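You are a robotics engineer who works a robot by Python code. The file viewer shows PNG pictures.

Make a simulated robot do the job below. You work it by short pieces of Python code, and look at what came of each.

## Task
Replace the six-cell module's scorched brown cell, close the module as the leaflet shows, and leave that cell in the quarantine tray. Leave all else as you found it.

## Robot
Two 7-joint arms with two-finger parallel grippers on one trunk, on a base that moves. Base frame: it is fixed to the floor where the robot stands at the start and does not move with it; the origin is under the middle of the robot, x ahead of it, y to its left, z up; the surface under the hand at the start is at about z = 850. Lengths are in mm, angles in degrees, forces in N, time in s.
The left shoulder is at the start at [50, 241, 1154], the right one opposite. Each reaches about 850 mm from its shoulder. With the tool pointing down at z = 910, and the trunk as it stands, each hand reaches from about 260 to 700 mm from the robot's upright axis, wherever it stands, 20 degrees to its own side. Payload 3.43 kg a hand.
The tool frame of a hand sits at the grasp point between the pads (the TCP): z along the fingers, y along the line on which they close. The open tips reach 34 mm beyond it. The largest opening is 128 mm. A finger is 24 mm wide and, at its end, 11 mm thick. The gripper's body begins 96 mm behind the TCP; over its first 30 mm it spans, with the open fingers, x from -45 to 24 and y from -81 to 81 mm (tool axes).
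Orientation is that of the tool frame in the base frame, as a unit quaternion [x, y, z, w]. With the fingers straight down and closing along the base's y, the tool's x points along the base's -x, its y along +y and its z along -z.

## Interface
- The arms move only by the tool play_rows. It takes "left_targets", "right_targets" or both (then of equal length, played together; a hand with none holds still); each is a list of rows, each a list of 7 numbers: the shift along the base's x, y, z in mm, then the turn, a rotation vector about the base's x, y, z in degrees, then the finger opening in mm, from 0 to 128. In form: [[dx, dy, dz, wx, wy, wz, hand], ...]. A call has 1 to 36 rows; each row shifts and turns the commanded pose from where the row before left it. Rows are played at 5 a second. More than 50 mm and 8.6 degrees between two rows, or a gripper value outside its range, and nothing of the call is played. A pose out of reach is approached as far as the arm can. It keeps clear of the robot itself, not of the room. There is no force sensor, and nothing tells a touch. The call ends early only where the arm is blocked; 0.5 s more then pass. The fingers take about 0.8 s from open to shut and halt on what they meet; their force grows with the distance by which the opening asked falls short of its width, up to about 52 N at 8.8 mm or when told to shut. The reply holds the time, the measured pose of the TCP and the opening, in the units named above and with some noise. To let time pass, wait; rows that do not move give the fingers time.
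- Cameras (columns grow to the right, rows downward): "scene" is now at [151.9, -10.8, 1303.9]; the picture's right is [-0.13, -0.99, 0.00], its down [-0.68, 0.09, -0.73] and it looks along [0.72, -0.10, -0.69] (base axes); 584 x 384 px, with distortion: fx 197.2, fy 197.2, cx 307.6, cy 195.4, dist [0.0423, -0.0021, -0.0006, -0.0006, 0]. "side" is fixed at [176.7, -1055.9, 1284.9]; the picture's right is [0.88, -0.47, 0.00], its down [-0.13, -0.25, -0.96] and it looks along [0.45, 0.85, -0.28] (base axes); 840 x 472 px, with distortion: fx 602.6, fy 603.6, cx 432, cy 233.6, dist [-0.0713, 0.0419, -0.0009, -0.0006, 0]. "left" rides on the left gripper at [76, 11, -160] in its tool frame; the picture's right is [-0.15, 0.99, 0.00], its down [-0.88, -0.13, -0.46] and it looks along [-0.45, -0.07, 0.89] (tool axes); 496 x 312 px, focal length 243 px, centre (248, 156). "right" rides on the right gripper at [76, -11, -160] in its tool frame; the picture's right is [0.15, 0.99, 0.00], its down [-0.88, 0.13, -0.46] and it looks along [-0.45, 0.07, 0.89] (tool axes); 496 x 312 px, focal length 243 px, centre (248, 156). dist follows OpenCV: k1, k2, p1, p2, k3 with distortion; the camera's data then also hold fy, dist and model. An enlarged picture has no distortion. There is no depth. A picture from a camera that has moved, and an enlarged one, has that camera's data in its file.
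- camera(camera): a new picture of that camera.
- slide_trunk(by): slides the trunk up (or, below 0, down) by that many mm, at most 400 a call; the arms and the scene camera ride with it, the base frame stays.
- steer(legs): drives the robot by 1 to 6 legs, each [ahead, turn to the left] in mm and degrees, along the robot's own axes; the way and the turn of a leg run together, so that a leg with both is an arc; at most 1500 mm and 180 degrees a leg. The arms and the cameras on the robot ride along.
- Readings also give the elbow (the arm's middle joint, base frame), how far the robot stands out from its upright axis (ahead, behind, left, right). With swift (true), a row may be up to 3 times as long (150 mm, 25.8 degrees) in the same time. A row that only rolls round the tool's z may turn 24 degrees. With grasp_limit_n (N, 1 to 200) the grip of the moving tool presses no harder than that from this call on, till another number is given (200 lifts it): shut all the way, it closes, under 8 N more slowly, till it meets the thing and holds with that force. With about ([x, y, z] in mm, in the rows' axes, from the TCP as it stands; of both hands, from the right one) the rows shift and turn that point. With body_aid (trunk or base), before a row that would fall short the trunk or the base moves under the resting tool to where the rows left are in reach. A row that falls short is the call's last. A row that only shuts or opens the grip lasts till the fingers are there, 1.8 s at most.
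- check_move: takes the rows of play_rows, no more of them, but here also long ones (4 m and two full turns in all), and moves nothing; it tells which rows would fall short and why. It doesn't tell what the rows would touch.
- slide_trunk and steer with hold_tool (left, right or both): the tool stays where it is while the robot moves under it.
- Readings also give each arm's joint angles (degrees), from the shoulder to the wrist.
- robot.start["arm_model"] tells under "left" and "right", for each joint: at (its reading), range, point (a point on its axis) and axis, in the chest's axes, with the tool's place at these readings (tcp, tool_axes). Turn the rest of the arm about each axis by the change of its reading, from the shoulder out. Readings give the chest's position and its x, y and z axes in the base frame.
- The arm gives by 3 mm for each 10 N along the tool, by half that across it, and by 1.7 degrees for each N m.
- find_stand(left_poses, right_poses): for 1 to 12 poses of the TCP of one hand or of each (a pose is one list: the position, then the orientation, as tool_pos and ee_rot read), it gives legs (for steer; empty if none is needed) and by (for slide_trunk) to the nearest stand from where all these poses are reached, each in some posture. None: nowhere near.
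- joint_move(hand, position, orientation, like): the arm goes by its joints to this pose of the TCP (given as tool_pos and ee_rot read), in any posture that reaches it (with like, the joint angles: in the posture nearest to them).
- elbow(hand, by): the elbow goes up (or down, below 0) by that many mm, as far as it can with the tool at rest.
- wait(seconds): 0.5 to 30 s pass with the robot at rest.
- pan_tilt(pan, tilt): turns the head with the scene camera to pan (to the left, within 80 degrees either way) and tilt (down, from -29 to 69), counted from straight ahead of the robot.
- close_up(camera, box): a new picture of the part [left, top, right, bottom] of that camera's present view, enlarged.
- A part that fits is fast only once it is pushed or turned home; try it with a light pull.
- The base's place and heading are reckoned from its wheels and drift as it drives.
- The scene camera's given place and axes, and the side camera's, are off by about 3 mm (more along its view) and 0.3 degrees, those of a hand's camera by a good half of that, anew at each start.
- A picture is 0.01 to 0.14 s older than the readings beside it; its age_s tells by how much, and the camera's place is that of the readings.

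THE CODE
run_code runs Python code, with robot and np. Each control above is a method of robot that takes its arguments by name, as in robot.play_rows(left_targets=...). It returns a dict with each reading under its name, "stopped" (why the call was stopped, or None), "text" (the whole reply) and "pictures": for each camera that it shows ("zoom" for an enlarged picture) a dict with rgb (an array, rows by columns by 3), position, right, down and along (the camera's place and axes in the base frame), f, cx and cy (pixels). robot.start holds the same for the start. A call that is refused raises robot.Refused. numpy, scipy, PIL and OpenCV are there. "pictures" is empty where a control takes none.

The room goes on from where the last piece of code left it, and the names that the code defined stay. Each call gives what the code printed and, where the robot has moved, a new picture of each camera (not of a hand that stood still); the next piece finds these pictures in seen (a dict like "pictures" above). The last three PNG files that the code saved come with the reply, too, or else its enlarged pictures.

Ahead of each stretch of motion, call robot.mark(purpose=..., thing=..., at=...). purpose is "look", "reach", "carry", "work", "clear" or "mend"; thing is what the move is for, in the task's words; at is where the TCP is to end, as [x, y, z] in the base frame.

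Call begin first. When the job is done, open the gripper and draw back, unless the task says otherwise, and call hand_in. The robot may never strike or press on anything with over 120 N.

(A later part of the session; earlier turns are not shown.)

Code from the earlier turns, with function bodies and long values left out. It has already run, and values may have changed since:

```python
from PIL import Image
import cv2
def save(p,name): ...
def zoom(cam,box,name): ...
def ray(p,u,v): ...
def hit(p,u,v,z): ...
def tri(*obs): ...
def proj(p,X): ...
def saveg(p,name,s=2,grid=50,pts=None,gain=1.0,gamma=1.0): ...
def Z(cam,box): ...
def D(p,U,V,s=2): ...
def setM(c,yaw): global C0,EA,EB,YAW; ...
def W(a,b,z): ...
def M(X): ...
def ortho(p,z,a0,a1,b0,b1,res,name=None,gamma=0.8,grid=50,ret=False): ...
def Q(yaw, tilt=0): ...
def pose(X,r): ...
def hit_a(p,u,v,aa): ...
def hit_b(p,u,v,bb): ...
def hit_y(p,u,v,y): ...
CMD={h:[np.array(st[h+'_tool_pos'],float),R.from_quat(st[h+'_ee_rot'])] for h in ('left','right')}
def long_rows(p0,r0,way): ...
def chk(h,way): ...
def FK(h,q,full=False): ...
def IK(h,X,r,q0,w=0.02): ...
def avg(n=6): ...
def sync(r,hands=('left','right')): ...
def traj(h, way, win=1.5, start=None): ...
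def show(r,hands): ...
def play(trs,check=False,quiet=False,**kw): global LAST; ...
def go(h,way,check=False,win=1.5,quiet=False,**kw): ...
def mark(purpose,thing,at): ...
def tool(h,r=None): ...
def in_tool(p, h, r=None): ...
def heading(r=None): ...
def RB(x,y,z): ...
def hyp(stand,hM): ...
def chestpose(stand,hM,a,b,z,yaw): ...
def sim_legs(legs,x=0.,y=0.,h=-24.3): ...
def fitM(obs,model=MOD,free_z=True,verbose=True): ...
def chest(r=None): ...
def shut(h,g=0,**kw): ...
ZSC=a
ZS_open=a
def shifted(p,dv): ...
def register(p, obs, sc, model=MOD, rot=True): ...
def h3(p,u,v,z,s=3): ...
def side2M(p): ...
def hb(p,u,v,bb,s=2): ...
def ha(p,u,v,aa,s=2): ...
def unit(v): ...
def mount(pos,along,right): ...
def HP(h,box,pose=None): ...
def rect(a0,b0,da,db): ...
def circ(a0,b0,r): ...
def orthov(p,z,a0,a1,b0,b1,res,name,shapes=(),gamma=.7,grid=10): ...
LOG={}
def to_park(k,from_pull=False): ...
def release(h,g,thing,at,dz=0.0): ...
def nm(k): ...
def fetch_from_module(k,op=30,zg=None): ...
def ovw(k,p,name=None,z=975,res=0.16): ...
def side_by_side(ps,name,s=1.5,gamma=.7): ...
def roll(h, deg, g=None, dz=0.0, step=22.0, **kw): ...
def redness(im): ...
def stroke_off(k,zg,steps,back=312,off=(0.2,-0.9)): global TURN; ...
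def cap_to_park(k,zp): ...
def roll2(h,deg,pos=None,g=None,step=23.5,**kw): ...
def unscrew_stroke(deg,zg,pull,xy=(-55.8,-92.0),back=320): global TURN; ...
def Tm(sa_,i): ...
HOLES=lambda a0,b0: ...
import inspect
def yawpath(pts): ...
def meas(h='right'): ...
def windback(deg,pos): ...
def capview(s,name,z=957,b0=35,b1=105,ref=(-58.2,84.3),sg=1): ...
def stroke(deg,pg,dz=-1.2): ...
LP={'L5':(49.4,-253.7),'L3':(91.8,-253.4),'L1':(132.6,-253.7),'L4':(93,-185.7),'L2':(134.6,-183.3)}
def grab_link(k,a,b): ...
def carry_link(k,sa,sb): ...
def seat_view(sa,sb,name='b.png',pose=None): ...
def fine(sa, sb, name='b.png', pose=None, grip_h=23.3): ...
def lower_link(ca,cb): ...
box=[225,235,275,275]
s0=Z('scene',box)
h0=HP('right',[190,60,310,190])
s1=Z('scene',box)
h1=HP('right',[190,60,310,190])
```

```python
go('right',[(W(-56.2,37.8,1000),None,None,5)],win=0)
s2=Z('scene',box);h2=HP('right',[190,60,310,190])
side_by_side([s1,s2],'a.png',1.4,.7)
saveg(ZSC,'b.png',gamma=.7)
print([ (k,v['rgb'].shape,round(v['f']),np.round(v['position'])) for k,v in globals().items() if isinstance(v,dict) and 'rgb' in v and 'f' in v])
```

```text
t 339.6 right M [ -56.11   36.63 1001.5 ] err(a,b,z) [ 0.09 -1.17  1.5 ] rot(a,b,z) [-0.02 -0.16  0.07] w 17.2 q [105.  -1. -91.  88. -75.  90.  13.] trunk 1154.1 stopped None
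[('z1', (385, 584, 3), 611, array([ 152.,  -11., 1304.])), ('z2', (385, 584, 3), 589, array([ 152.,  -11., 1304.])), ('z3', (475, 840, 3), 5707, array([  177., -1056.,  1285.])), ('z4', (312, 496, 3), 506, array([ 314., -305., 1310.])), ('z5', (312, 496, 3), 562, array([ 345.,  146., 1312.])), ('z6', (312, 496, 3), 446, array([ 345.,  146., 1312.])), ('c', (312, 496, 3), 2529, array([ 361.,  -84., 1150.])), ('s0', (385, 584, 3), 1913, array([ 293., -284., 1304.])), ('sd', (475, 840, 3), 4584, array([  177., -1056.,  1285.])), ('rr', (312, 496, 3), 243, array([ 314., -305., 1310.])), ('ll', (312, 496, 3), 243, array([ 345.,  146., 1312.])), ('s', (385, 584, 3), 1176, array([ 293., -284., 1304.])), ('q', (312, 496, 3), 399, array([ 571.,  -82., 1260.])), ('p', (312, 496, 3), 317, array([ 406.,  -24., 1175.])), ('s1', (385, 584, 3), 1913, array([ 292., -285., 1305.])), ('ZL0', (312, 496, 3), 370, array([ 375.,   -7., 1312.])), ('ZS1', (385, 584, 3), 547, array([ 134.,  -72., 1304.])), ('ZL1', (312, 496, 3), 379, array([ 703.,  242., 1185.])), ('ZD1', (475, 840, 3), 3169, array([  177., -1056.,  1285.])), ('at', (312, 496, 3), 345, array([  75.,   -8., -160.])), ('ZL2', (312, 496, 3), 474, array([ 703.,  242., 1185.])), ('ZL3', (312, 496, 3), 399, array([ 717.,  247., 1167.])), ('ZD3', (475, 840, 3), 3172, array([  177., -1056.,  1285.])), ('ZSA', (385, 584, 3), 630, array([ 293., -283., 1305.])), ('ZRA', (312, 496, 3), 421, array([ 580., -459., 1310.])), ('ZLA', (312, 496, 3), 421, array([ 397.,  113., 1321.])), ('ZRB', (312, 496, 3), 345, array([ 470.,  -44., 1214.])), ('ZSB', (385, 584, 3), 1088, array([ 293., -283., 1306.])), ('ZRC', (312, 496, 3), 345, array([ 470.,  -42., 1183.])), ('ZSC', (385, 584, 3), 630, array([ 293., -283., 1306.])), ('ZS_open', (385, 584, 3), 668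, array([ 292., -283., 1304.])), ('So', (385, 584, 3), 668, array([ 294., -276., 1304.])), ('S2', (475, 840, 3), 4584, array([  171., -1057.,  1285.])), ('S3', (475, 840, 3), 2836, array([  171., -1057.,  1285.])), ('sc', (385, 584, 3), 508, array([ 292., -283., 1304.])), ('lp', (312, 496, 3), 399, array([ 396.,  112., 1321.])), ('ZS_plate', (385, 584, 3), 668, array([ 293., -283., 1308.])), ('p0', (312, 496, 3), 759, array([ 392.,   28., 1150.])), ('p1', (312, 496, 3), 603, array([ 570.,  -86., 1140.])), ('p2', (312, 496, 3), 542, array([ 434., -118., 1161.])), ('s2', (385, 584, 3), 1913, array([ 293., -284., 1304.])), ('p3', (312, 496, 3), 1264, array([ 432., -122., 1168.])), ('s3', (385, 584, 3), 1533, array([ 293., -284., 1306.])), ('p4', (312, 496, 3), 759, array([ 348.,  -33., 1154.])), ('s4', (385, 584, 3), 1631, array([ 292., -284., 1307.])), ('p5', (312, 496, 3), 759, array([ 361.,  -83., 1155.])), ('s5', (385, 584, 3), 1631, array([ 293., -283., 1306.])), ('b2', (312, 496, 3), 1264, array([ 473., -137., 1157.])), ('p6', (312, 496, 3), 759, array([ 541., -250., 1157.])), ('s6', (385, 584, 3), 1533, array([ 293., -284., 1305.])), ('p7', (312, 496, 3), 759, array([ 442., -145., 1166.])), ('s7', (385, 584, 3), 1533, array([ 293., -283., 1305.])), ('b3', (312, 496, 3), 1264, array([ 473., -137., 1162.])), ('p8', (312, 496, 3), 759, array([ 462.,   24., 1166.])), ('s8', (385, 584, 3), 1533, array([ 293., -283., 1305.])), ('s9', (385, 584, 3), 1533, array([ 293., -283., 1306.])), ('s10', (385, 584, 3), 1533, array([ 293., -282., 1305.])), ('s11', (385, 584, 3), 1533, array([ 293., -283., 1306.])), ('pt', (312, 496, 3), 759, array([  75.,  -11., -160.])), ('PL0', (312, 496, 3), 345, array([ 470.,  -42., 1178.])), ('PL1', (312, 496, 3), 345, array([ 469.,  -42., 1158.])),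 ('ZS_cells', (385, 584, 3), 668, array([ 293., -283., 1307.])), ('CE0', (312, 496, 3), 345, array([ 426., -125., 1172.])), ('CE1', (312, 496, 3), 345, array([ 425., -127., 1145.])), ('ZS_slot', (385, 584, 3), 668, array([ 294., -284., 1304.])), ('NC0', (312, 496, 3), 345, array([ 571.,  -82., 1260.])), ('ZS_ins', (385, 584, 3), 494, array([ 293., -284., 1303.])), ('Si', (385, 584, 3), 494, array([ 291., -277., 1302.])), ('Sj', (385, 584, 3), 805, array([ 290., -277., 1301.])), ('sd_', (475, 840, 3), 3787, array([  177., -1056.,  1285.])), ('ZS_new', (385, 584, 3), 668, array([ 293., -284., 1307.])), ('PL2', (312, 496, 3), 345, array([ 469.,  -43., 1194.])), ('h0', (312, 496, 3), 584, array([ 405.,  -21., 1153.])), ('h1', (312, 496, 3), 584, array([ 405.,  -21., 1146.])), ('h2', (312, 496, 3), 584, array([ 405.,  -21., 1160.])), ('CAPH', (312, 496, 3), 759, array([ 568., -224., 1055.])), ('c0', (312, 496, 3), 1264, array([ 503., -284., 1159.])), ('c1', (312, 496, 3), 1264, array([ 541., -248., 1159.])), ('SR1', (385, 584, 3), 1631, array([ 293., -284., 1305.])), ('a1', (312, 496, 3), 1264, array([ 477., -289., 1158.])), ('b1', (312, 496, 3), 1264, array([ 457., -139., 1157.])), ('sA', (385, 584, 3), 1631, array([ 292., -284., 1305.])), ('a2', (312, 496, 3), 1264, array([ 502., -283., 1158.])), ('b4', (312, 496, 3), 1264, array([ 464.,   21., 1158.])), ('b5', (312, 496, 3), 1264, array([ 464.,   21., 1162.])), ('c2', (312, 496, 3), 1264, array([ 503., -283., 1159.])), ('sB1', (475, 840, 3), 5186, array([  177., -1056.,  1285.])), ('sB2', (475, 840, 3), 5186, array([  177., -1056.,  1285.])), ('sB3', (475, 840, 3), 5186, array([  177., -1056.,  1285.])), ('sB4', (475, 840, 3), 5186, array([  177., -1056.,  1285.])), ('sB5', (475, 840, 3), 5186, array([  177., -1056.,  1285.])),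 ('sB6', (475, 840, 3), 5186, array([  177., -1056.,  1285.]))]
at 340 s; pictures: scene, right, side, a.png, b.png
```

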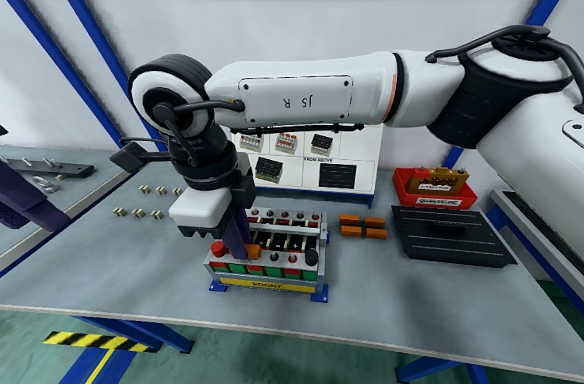

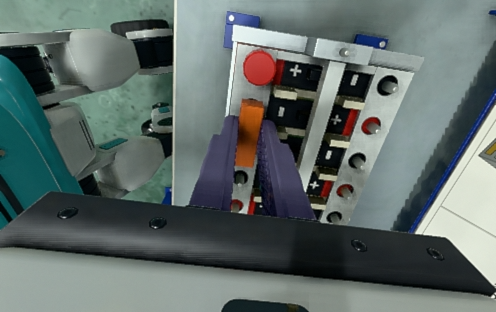

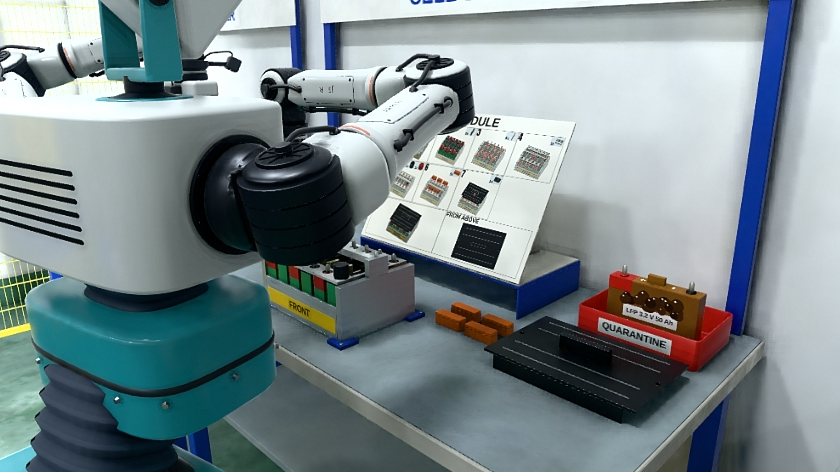

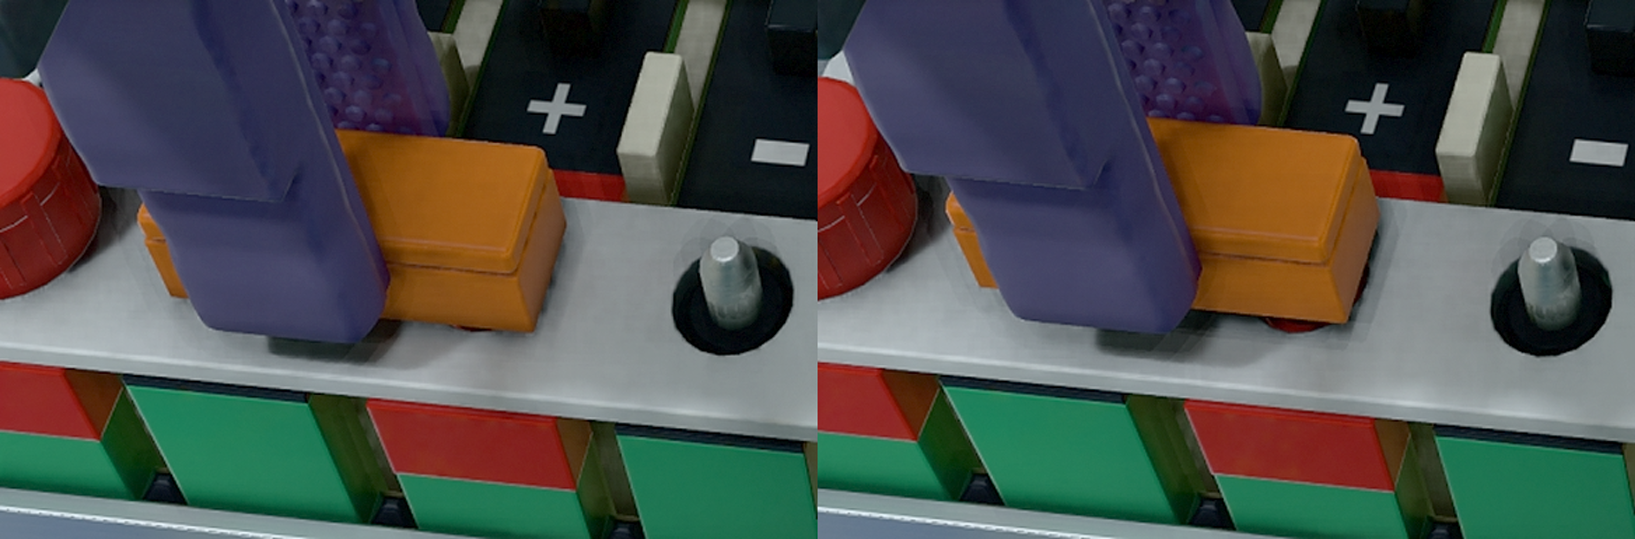

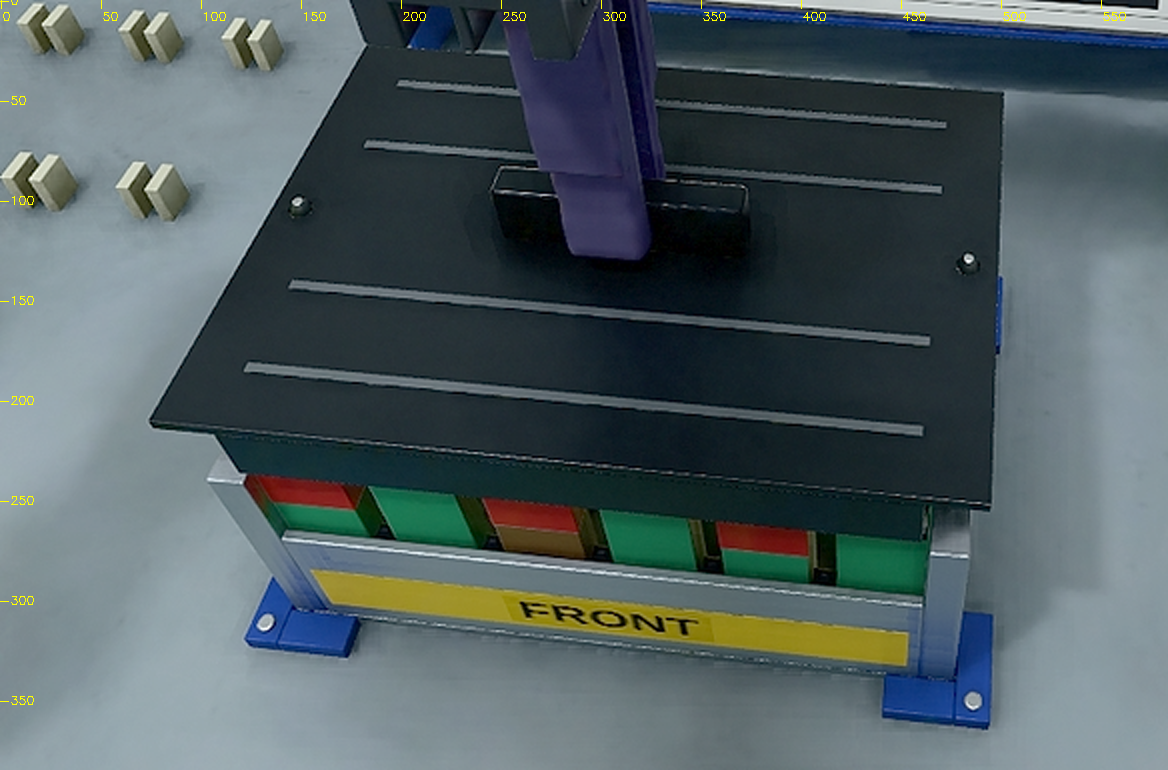

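```python
ims=[]
for q in (ZS_open,s1,s2):
    ims.append(orthov(q,953.5,-85,-25,-20,105,0.1,None,[],gamma=.7))
Image.fromarray(np.vstack(ims[:2])).save('a.png')
saveg(ZS_open,'b.png',gamma=.7)
print(LOG if len(str(LOG))<3000 else str(LOG)[:3000])
```

```text
{('L1', 'grip'): ({'position': array([ 542.63,  -94.77, 1157.85]), 'right': array([ 0.91,  0.42, -0.  ]), 'down': array([ 0.37, -0.81,  0.46]), 'along': array([ 0.19, -0.42, -0.89]), 'f': 344.8, 'cx': 245.2, 'cy': 221.2, 'age_s': 0.033, 'rgb': array([[[115, 128, 127],
        [115, 128, 127],
        [115, 130, 128],
        ...,
        [ 27,  42,  43],
        [ 24,  39,  40],
        [ 25,  39,  40]],

       [[113, 129, 126],
        [114, 130, 128],
        [114, 129, 128],
        ...,
        [ 26,  40,  41],
        [ 25,  39,  40],
        [ 24,  38,  40]],

       [[114, 130, 128],
        [113, 129, 127],
        [115, 130, 128],
        ...,
        [ 25,  39,  39],
        [ 24,  38,  38],
        [ 22,  37,  38]],

       ...,

       [[ 28,  32,  35],
        [ 26,  32,  34],
        [ 26,  32,  34],
        ...,
        [ 18,  23,  25],
        [ 18,  24,  26],
        [ 17,  23,  26]],

       [[ 30,  35,  37],
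        [ 28,  33,  36],
        [ 28,  33,  36],
        ...,
        [ 17,  23,  24],
        [ 17,  23,  25],
        [ 16,  24,  25]],

       [[ 37,  43,  45],
        [ 35,  41,  44],
        [ 35,  42,  44],
        ...,
        [ 17,  23,  25],
        [ 17,  24,  25],
        [ 15,  22,  23]]], shape=(312, 496, 3), dtype=uint8), 'given': array([ 543.9,  -92.6, 1159.1])}, {'stopped': None, 'text': "clock: 42.6\nleft_tool_pos: [321.1, 100.0, 1161.3]\nleft_ee_rot: [0.988, 0.154, 0.002, 0.001]\nleft_width: 7.4\nleft_joint angles: [136.9, 60.3, -102.0, 104.6, -59.5, 111.6, 35.8]\nleft_elbow: [51.6, 168.7, 1276.2]\nright_tool_pos: [573.2, -163.5, 999.3]\nright_ee_rot: [0.598, 0.802, -0.003, -0.001]\nright_width: 17.2\nright_joint angles: [107.1, 18.8, -97.8, 90.5, -73.6, 88.1, -6.3]\nright_elbow: [606.8, -462.7, 1241.5]\nright joints allow a turn about the tool's z of: [200.0, -160.0]\ntrunk travel left (down, up): [-326.0, 75.0]\nrobot x, y, heading: [154.0, -354.9, 29.7]\nstands out: [525.0, 280.0, 567.0, 383.0]\nchest position: [155.0, -349.1, 1155.2]\nchest axes: [[0.8676, 0.4973, -0.0004], [-0.4973, 0.8676, -0.0004], [0.0002, 0.0005, 1.0]]\nhead pan, tilt: [-7.5, 43.3]", 'clock': 42.6, 'left_tool_pos': [321.1, 100.0, 1161.3], 'left_ee_rot': [0.988, 0.154, 0.002, 0.001], 'left_width': 7.4, 'left_joint angles': [136.9, 60.3, -102.0, 104.6, -59.5, 111.6, 35.8], 'left_elbow': [51.6, 168.7, 1276.2], 'right_tool_pos': [573.2, -163.5, 999.3], 'right_ee_rot': [0.598, 0.802, -0.003, -0.001], 'right_width': 17.2, 'right_joint angles': [107.1, 18.8, -97.8, 90.5, -73.6, 88.1, -6.3], 'right_elbow': [606.8, -462.7, 1241.5], "right joints allow a turn about the tool's z of": [200.0, -160.0], 'trunk travel left (down, up)': [-326.0, 75.0], 'robot x, y, heading': [154.0, -354.9,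 29.7], 'stands out': [525.0, 280.0, 567.0, 383.0], 'chest position': [155.0, -349.1, 1155.2], 'chest axes': [[0.8676, 0.4973, -0.0004], [-0.4973, 0.8676, -0.0004], [0.0002, 0.0005, 1.0]], 'head pan, tilt': [-7.5, 43.3], 'pictures': {}}), ('L2', 'grip'): ({'
at 340 s; pictures: a.png, b.png
```

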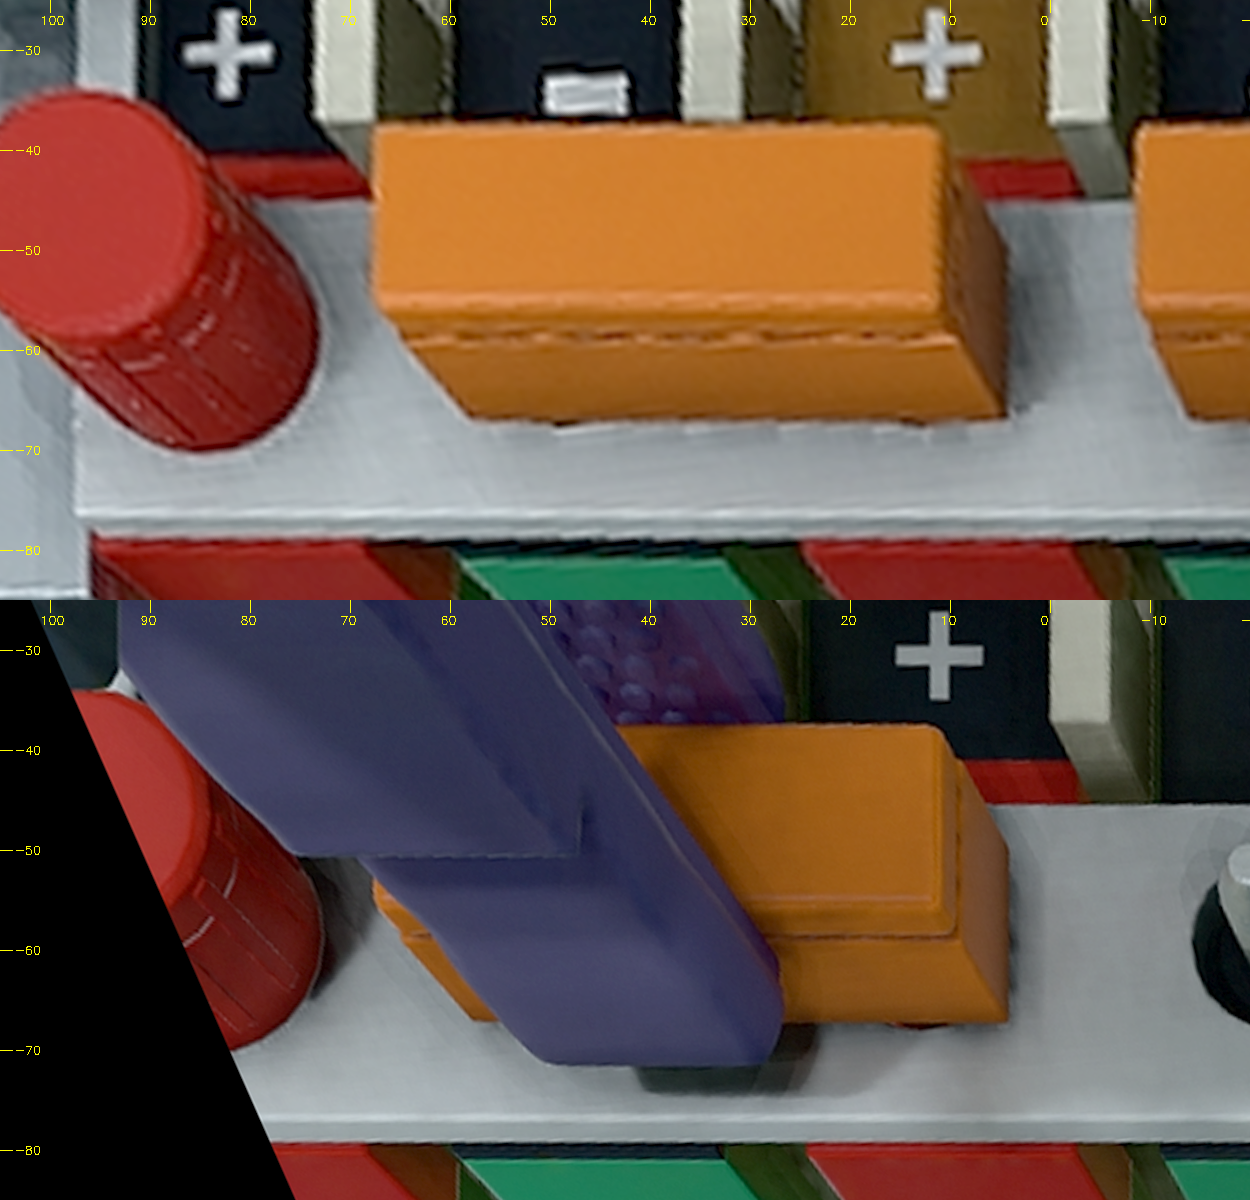

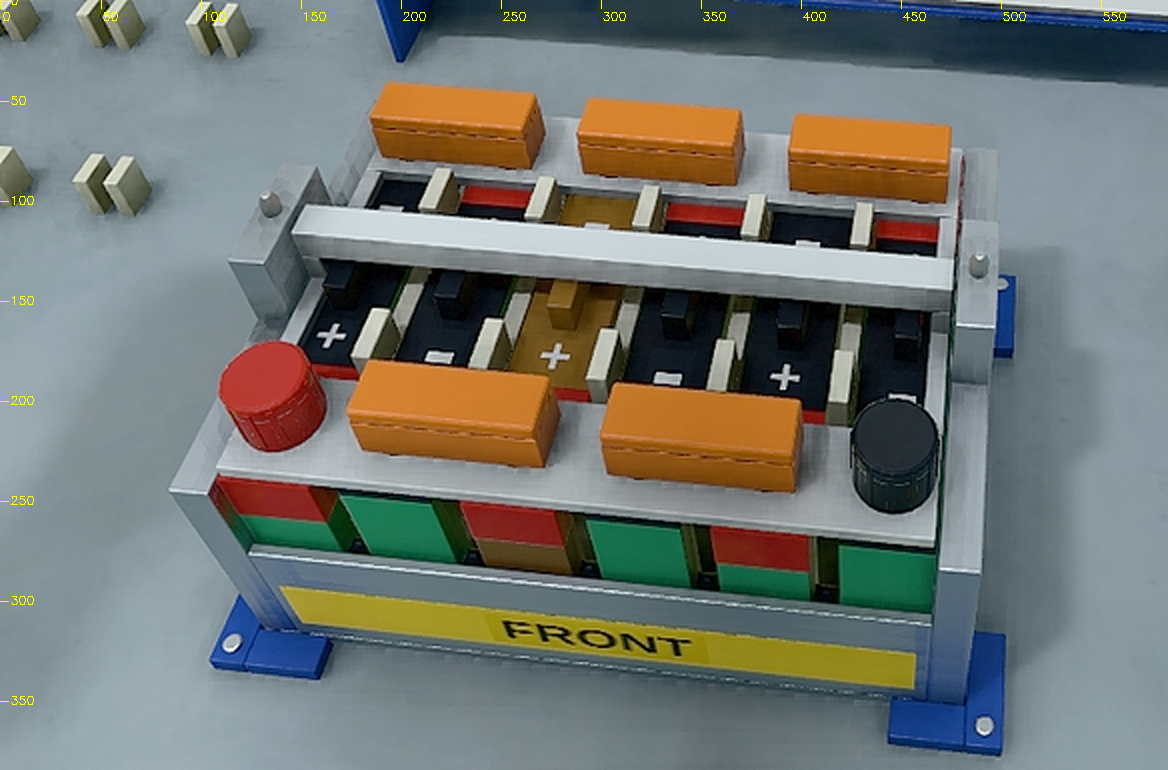

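```python
for k,v in LOG.items():
    r=[x for x in v if isinstance(x,dict) and 'clock' in x] if isinstance(v,tuple) else []
    print(k,[(x['clock'],M(np.array(x['right_tool_pos'])).round(1).tolist(),x['right_width']) for x in r])
import types
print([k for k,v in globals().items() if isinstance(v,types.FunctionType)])
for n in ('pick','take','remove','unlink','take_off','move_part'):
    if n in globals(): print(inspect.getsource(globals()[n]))
```

```text
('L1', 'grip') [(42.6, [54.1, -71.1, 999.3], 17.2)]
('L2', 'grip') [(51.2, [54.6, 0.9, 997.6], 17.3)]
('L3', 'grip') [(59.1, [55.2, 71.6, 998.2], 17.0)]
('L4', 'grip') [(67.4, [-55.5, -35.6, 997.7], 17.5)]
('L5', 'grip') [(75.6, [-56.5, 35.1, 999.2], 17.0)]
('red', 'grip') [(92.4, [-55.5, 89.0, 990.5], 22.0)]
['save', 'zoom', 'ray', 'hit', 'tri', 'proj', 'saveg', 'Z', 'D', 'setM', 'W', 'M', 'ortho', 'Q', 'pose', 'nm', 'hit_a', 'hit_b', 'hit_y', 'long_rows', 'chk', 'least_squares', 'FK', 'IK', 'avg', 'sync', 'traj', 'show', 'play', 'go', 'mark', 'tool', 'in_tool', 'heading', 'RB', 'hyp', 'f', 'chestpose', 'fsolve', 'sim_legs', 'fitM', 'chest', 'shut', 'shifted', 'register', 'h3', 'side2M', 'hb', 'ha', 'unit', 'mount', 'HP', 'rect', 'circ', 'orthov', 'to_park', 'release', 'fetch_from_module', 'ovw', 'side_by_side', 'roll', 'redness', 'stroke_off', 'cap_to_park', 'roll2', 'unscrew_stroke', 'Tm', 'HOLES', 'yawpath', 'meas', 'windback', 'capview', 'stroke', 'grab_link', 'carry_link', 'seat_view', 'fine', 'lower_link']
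at 340 s; pictures: none, as the robot has not moved
```

```python
p=Z('scene',[232,120,312,156])
s=Z('side',[385,160,460,210]);saveg(s,'a.png',s=1.5,grid=0)
```

```text
at 340 s; pictures: a.png
```

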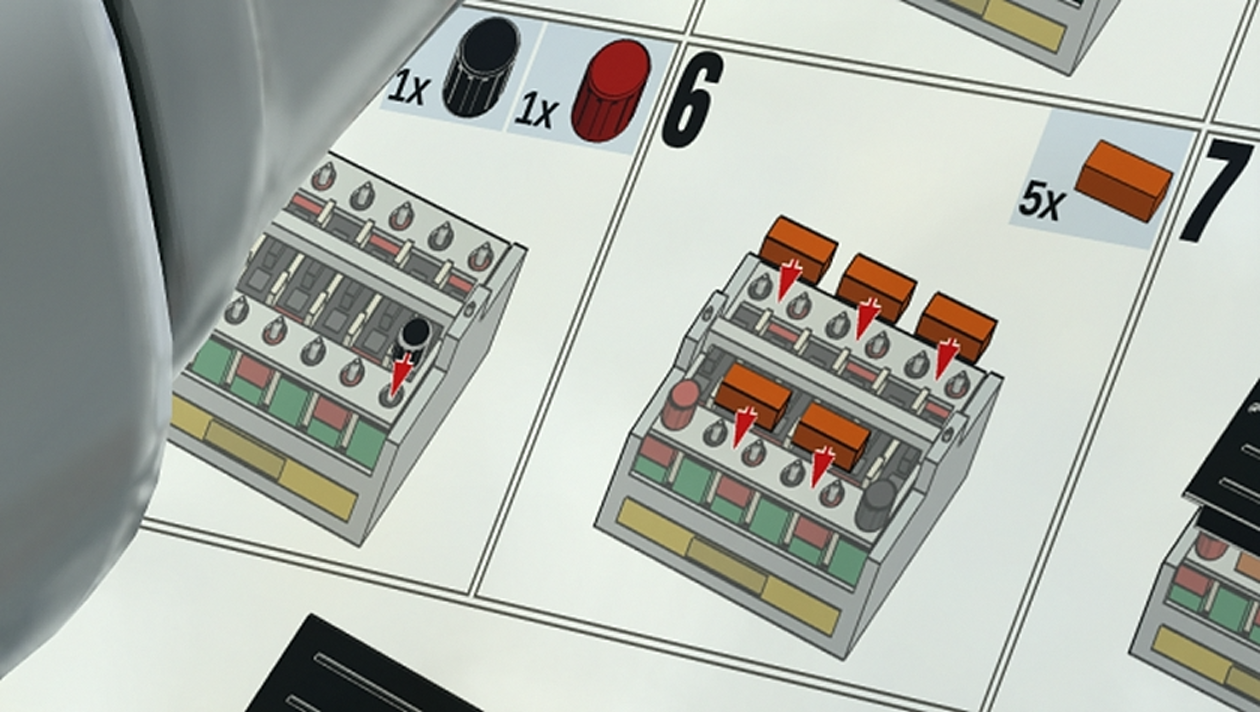

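```python
mark('work','link',W(-56.3,37.8,998))
go('right',[(W(-56.2,37.8,1021),None,None,7),(W(-56.3,37.9,1012),None,None,4.5)],win=0)
fine(-56.3,35.6)
```

```text
t 341.0 right M [ -57.8    37.96 1014.6 ] err(a,b,z) [-1.5   0.06  2.6 ] rot(a,b,z) [-0.18 -0.14  0.07] w 17.2 q [106.  -1. -90.  87. -74.  91.  12.] trunk 1154.2 stopped None
at 341 s; pictures: scene, right, side, b.png
```

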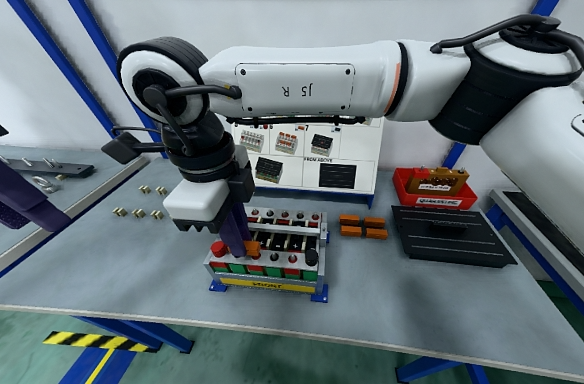

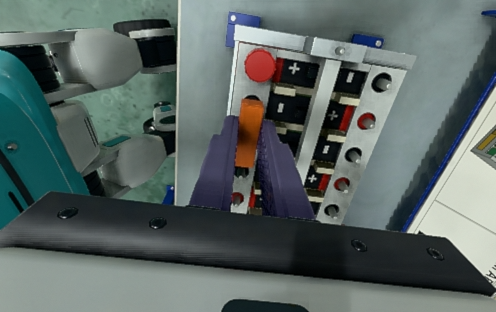

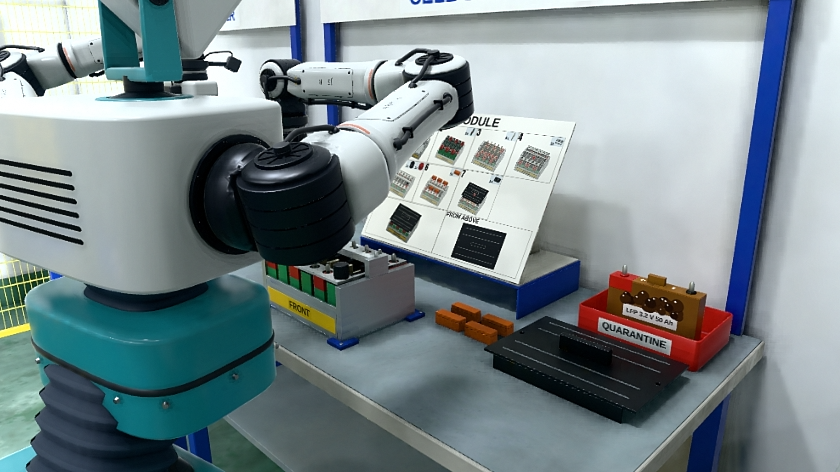

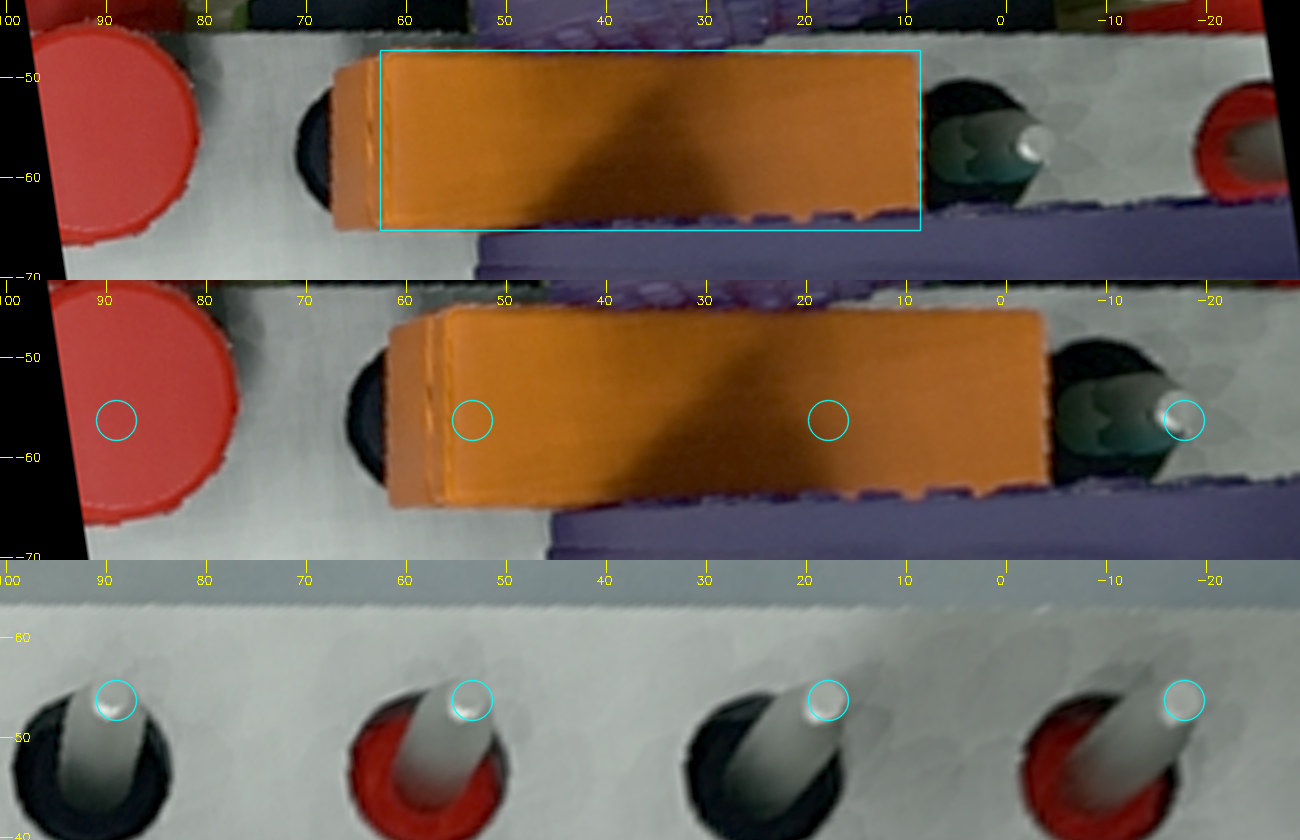

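```python
def track(ref,img,box,search=60):
    x0,y0,x1,y1=box
    A=np.asarray(ref['rgb']).astype('float32');B=np.asarray(img['rgb']).astype('float32')
    T=A[y0:y1,x0:x1];X0=max(0,x0-search);Y0=max(0,y0-search)
    S=B[Y0:y1+search,X0:x1+search]
    c=cv2.matchTemplate(S,T,cv2.TM_CCOEFF_NORMED);j,i=np.unravel_index(c.argmax(),c.shape)
    def sub(m,z,p): d=m-2*z+p; return 0 if d==0 else 0.5*(m-p)/d
    di=sub(c[j,i-1],c[j,i],c[j,i+1]) if 0<i<c.shape[1]-1 else 0
    dj=sub(c[j-1,i],c[j,i],c[j+1,i]) if 0<j<c.shape[0]-1 else 0
    return np.array([X0+i+di-x0,Y0+j+dj-y0]),c.max()
SEATED=s1
Xp=W(-66,6,973);dv=(proj(SEATED,[Xp+[0,0,1]])[0]-proj(SEATED,[Xp])[0]);print(dv)
def link_h():
    s=Z('scene',box)
    d,c=track(SEATED,s,(300,160,378,215));d0,c0_=track(SEATED,s,(470,160,575,262))
    e=d-d0
    return round(float(e@dv/(dv@dv)),2),round(float(np.cross(dv,e)/np.linalg.norm(dv)/4.8),2),round(float(c),2)
print('start',link_h())
for z in (1006,1003,1001,999.5,998,996.5,995,993):
    go('right',[(W(-56.1,37.9,z),None,None,3)],win=0,quiet=True)
    print(z,'read',M(meas()[0]).round(1),'link above seat',link_h())
```

```text
[-0.91 -2.74]
start (14.55, -0.38, 0.9)
1006 read [ -56.7   37.1 1006.7] link above seat (8.8, -0.67, 0.89)
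1003 read [ -55.1   36.  1003.2] link above seat (5.82, 0.21, 0.9)
1001 read [ -55.5   36.7 1001.9] link above seat (4.09, -0.19, 0.9)
999.5 read [ -55.8   37.  1001.1] link above seat (2.97, -0.17, 0.94)
998 read [-55.5  36.2 999. ] link above seat (1.24, 0.48, 0.92)
996.5 read [-55.2  36.5 997.7] link above seat (0.66, 0.35, 0.93)
995 read [-55.8  37.1 996.6] link above seat (0.18, -0.04, 0.94)
993 read [-55.8  37.1 996.5] link above seat (0.12, -0.04, 0.97)
at 346 s; pictures: scene, right, side, 556_zoom.png, 558_zoom.png, 560_zoom.png
```

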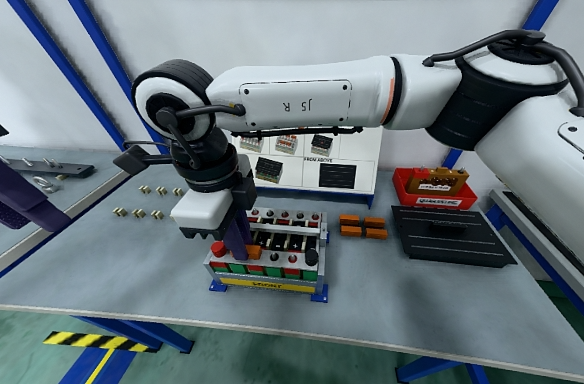

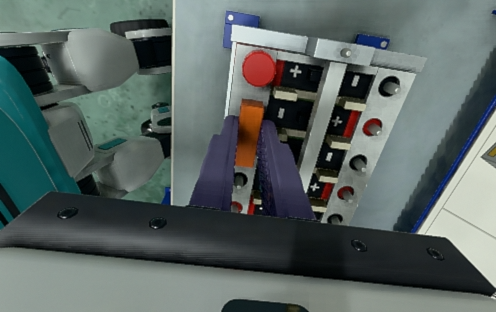

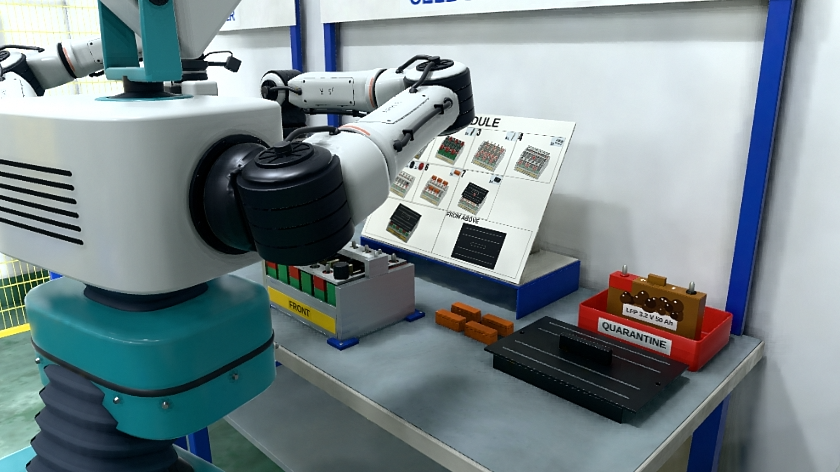

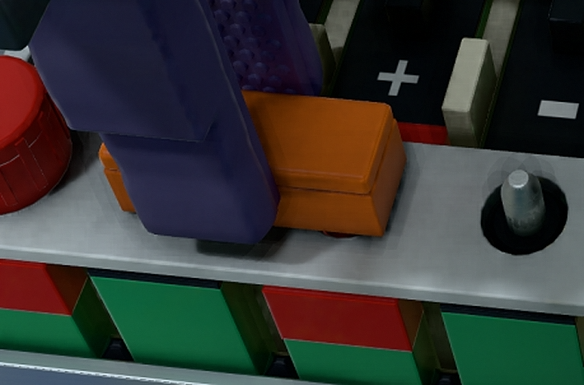

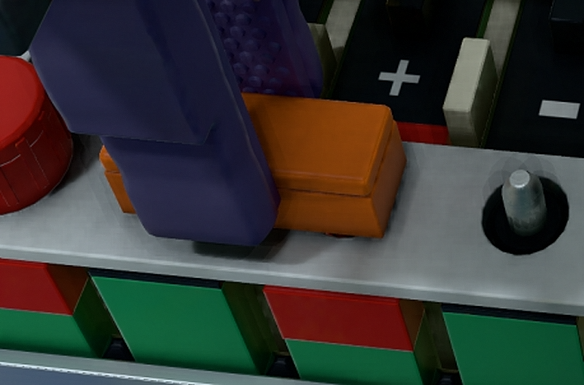

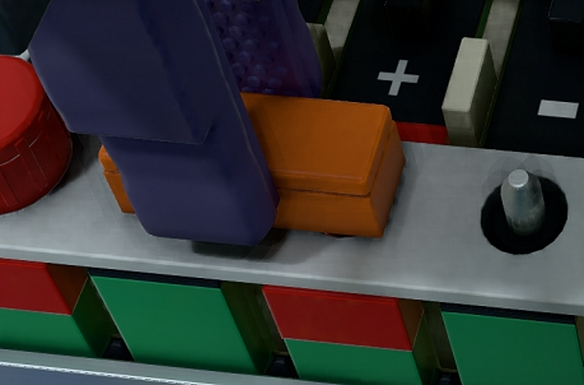

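```python
go('right',[(W(-56.0,37.5,988),None,None,2.6)],win=0,quiet=True);print(M(meas()[0]).round(1),link_h())
go('right',[(W(-56.0,37.5,994),None,None,6),(W(-56.0,37.5,998),None,None,1.4)],win=0,quiet=True);print(M(meas()[0]).round(1),link_h())
Image.fromarray(np.asarray(Z('scene',box)['rgb'])).save('a.png')
```

```text
[-55.8  37.1 996.5] (-0.01, 0.06, 0.96)
[-55.8  37.1 996.6] (0.17, -0.03, 0.94)
at 347 s; pictures: scene, side, a.png
```

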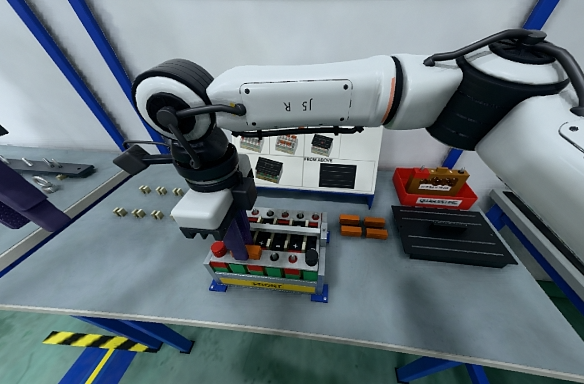

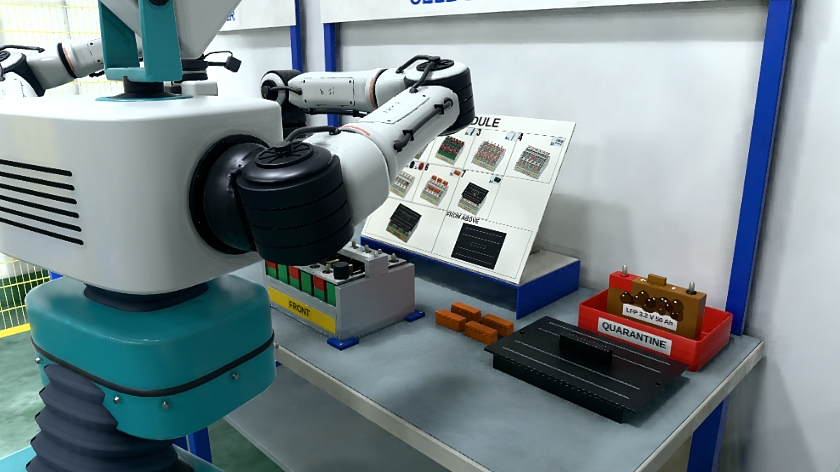

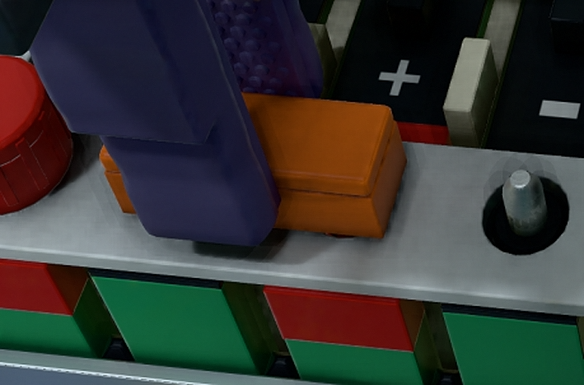

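```python
for z in (999,1000,1001):
    go('right',[(W(-56.0,37.5,z),None,None,3)],win=0,quiet=True)
    h=link_h();print(z,'read',M(meas()[0]).round(1),'link above seat',h)
    if h[0]>0.8: break
Image.fromarray(np.asarray(Z('scene',box)['rgb'])).save('a.png')
```

```text
999 read [-55.8  37.1 996.6] link above seat (0.14, -0.07, 0.95)
1000 read [-55.8  37.1 996.6] link above seat (0.15, -0.07, 0.95)
1001 read [ -56.    37.3 1001.6] link above seat (2.95, 0.51, 0.92)
at 348 s; pictures: scene, right, side, a.png
```

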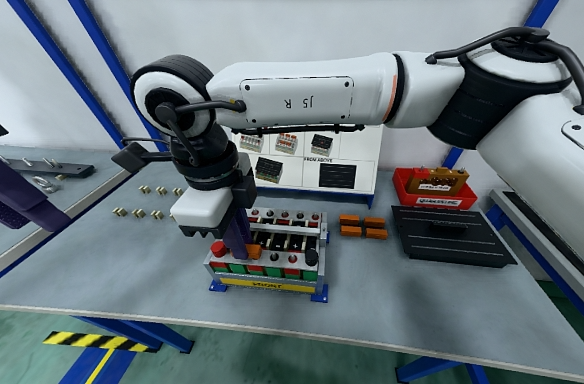

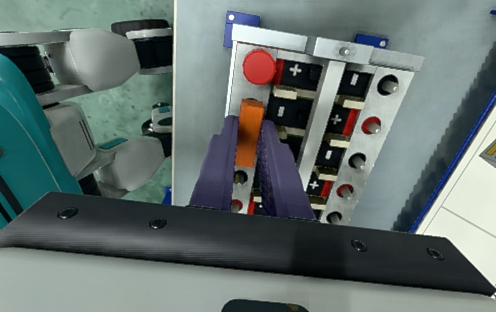

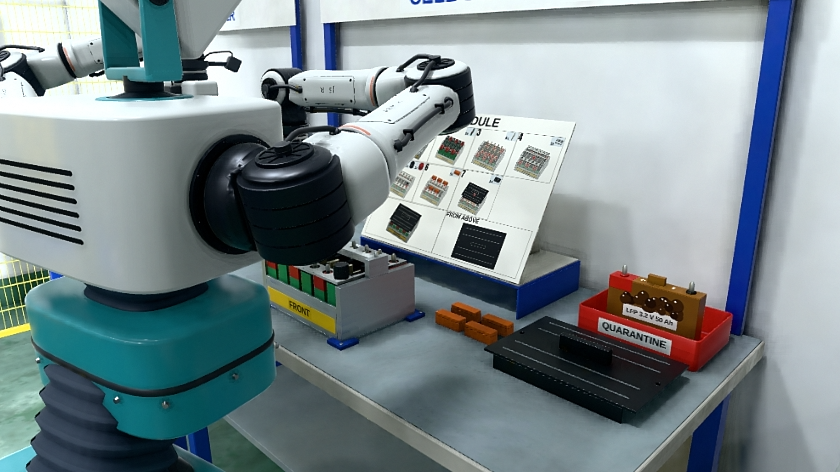

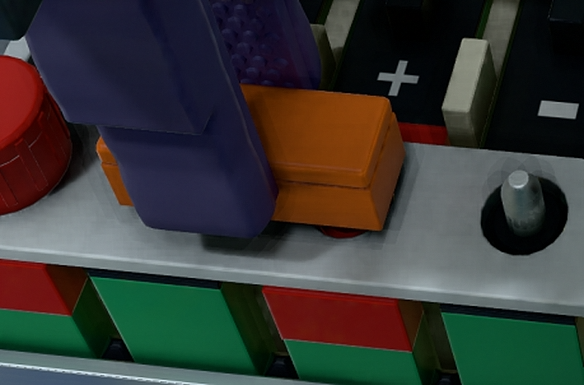

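```python
go('right',[(W(-56.0,37.5,995.3),None,None,2.2)],win=0,quiet=True);print('gentle press',M(meas()[0]).round(1),link_h())
go('right',[(W(-56.0,37.5,998.8),None,None,1.2)],win=0,quiet=True);print('pull',M(meas()[0]).round(1),link_h())
Image.fromarray(np.asarray(Z('scene',box)['rgb'])).save('a.png')
```

```text
gentle press [-55.4  37.3 997.1] (0.2, -0.05, 0.95)
pull [-55.4  37.3 997.2] (0.12, -0.08, 0.95)
at 350 s; pictures: scene, right, side, a.png
```

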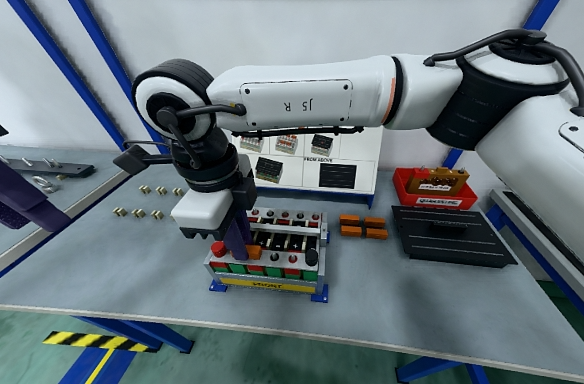

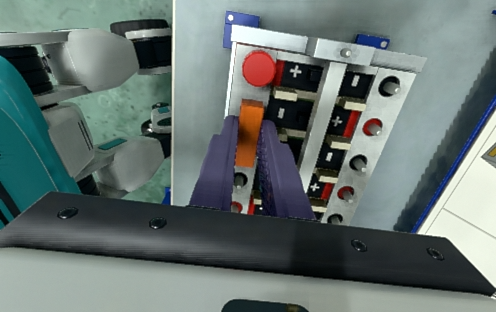

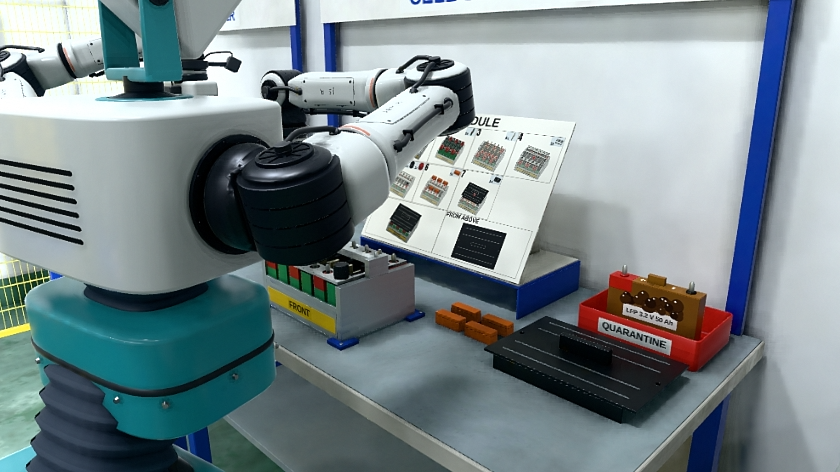

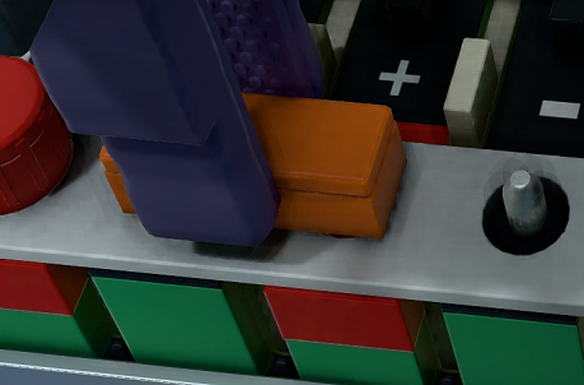

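```python
def to_link(k):
    ca,cb,cz=M(CMD['right'][0]);a,b=LP[k]
    release('right',30,'link',W(ca,cb,1030),dz=-1.0)
    mark('reach','link',W(a,b,896.3))
    f=(-150-cb)/(b-cb)
    go('right',[(W(ca,cb,1014),None,None,10),(W(ca+(a-ca)*0.12,cb+(b-cb)*0.1,1037),None,None,25),(W(ca+(a-ca)*f,-150,1034),None,None,42),(W(a,b,985),None,None,38),(W(a,b,920),None,None,28)])
    p=HP('right',[170,30,330,200],meas())
    orthov(p,873,a-18,a+18,b-45,b+45,0.09,'a.png',[rect(a,b,9,27)])
    p=HP('right',[170,30,330,200])
    im2=orthov(p,873,a-18,a+18,b-45,b+45,0.09,None,[rect(a,b,9,27)])
    Image.fromarray(np.vstack([np.asarray(Image.open('a.png')),im2])).save('a.png')
to_link('L4')
s=Z('scene',[195,190,335,305]);SNOW=s;saveg(s,'b.png')
ims=[orthov(q,953.5,-85,80,-125,115,0.25,None,[],gamma=.7) for q in (ZS_open,s)]
Image.fromarray(np.vstack(ims)).save('c.png')
```

```text
t 354.0 right M [  93.6  -185.91  920.8 ] err(a,b,z) [ 0.6  -0.21  0.8 ] rot(a,b,z) [-0.18 -0.14  0.07] w 30.3 q [ 95.  38. -97. 100. -87.  86. -15.] trunk 1155.5 stopped None
at 354 s; pictures: scene, right, side, a.png, b.png, c.png
```

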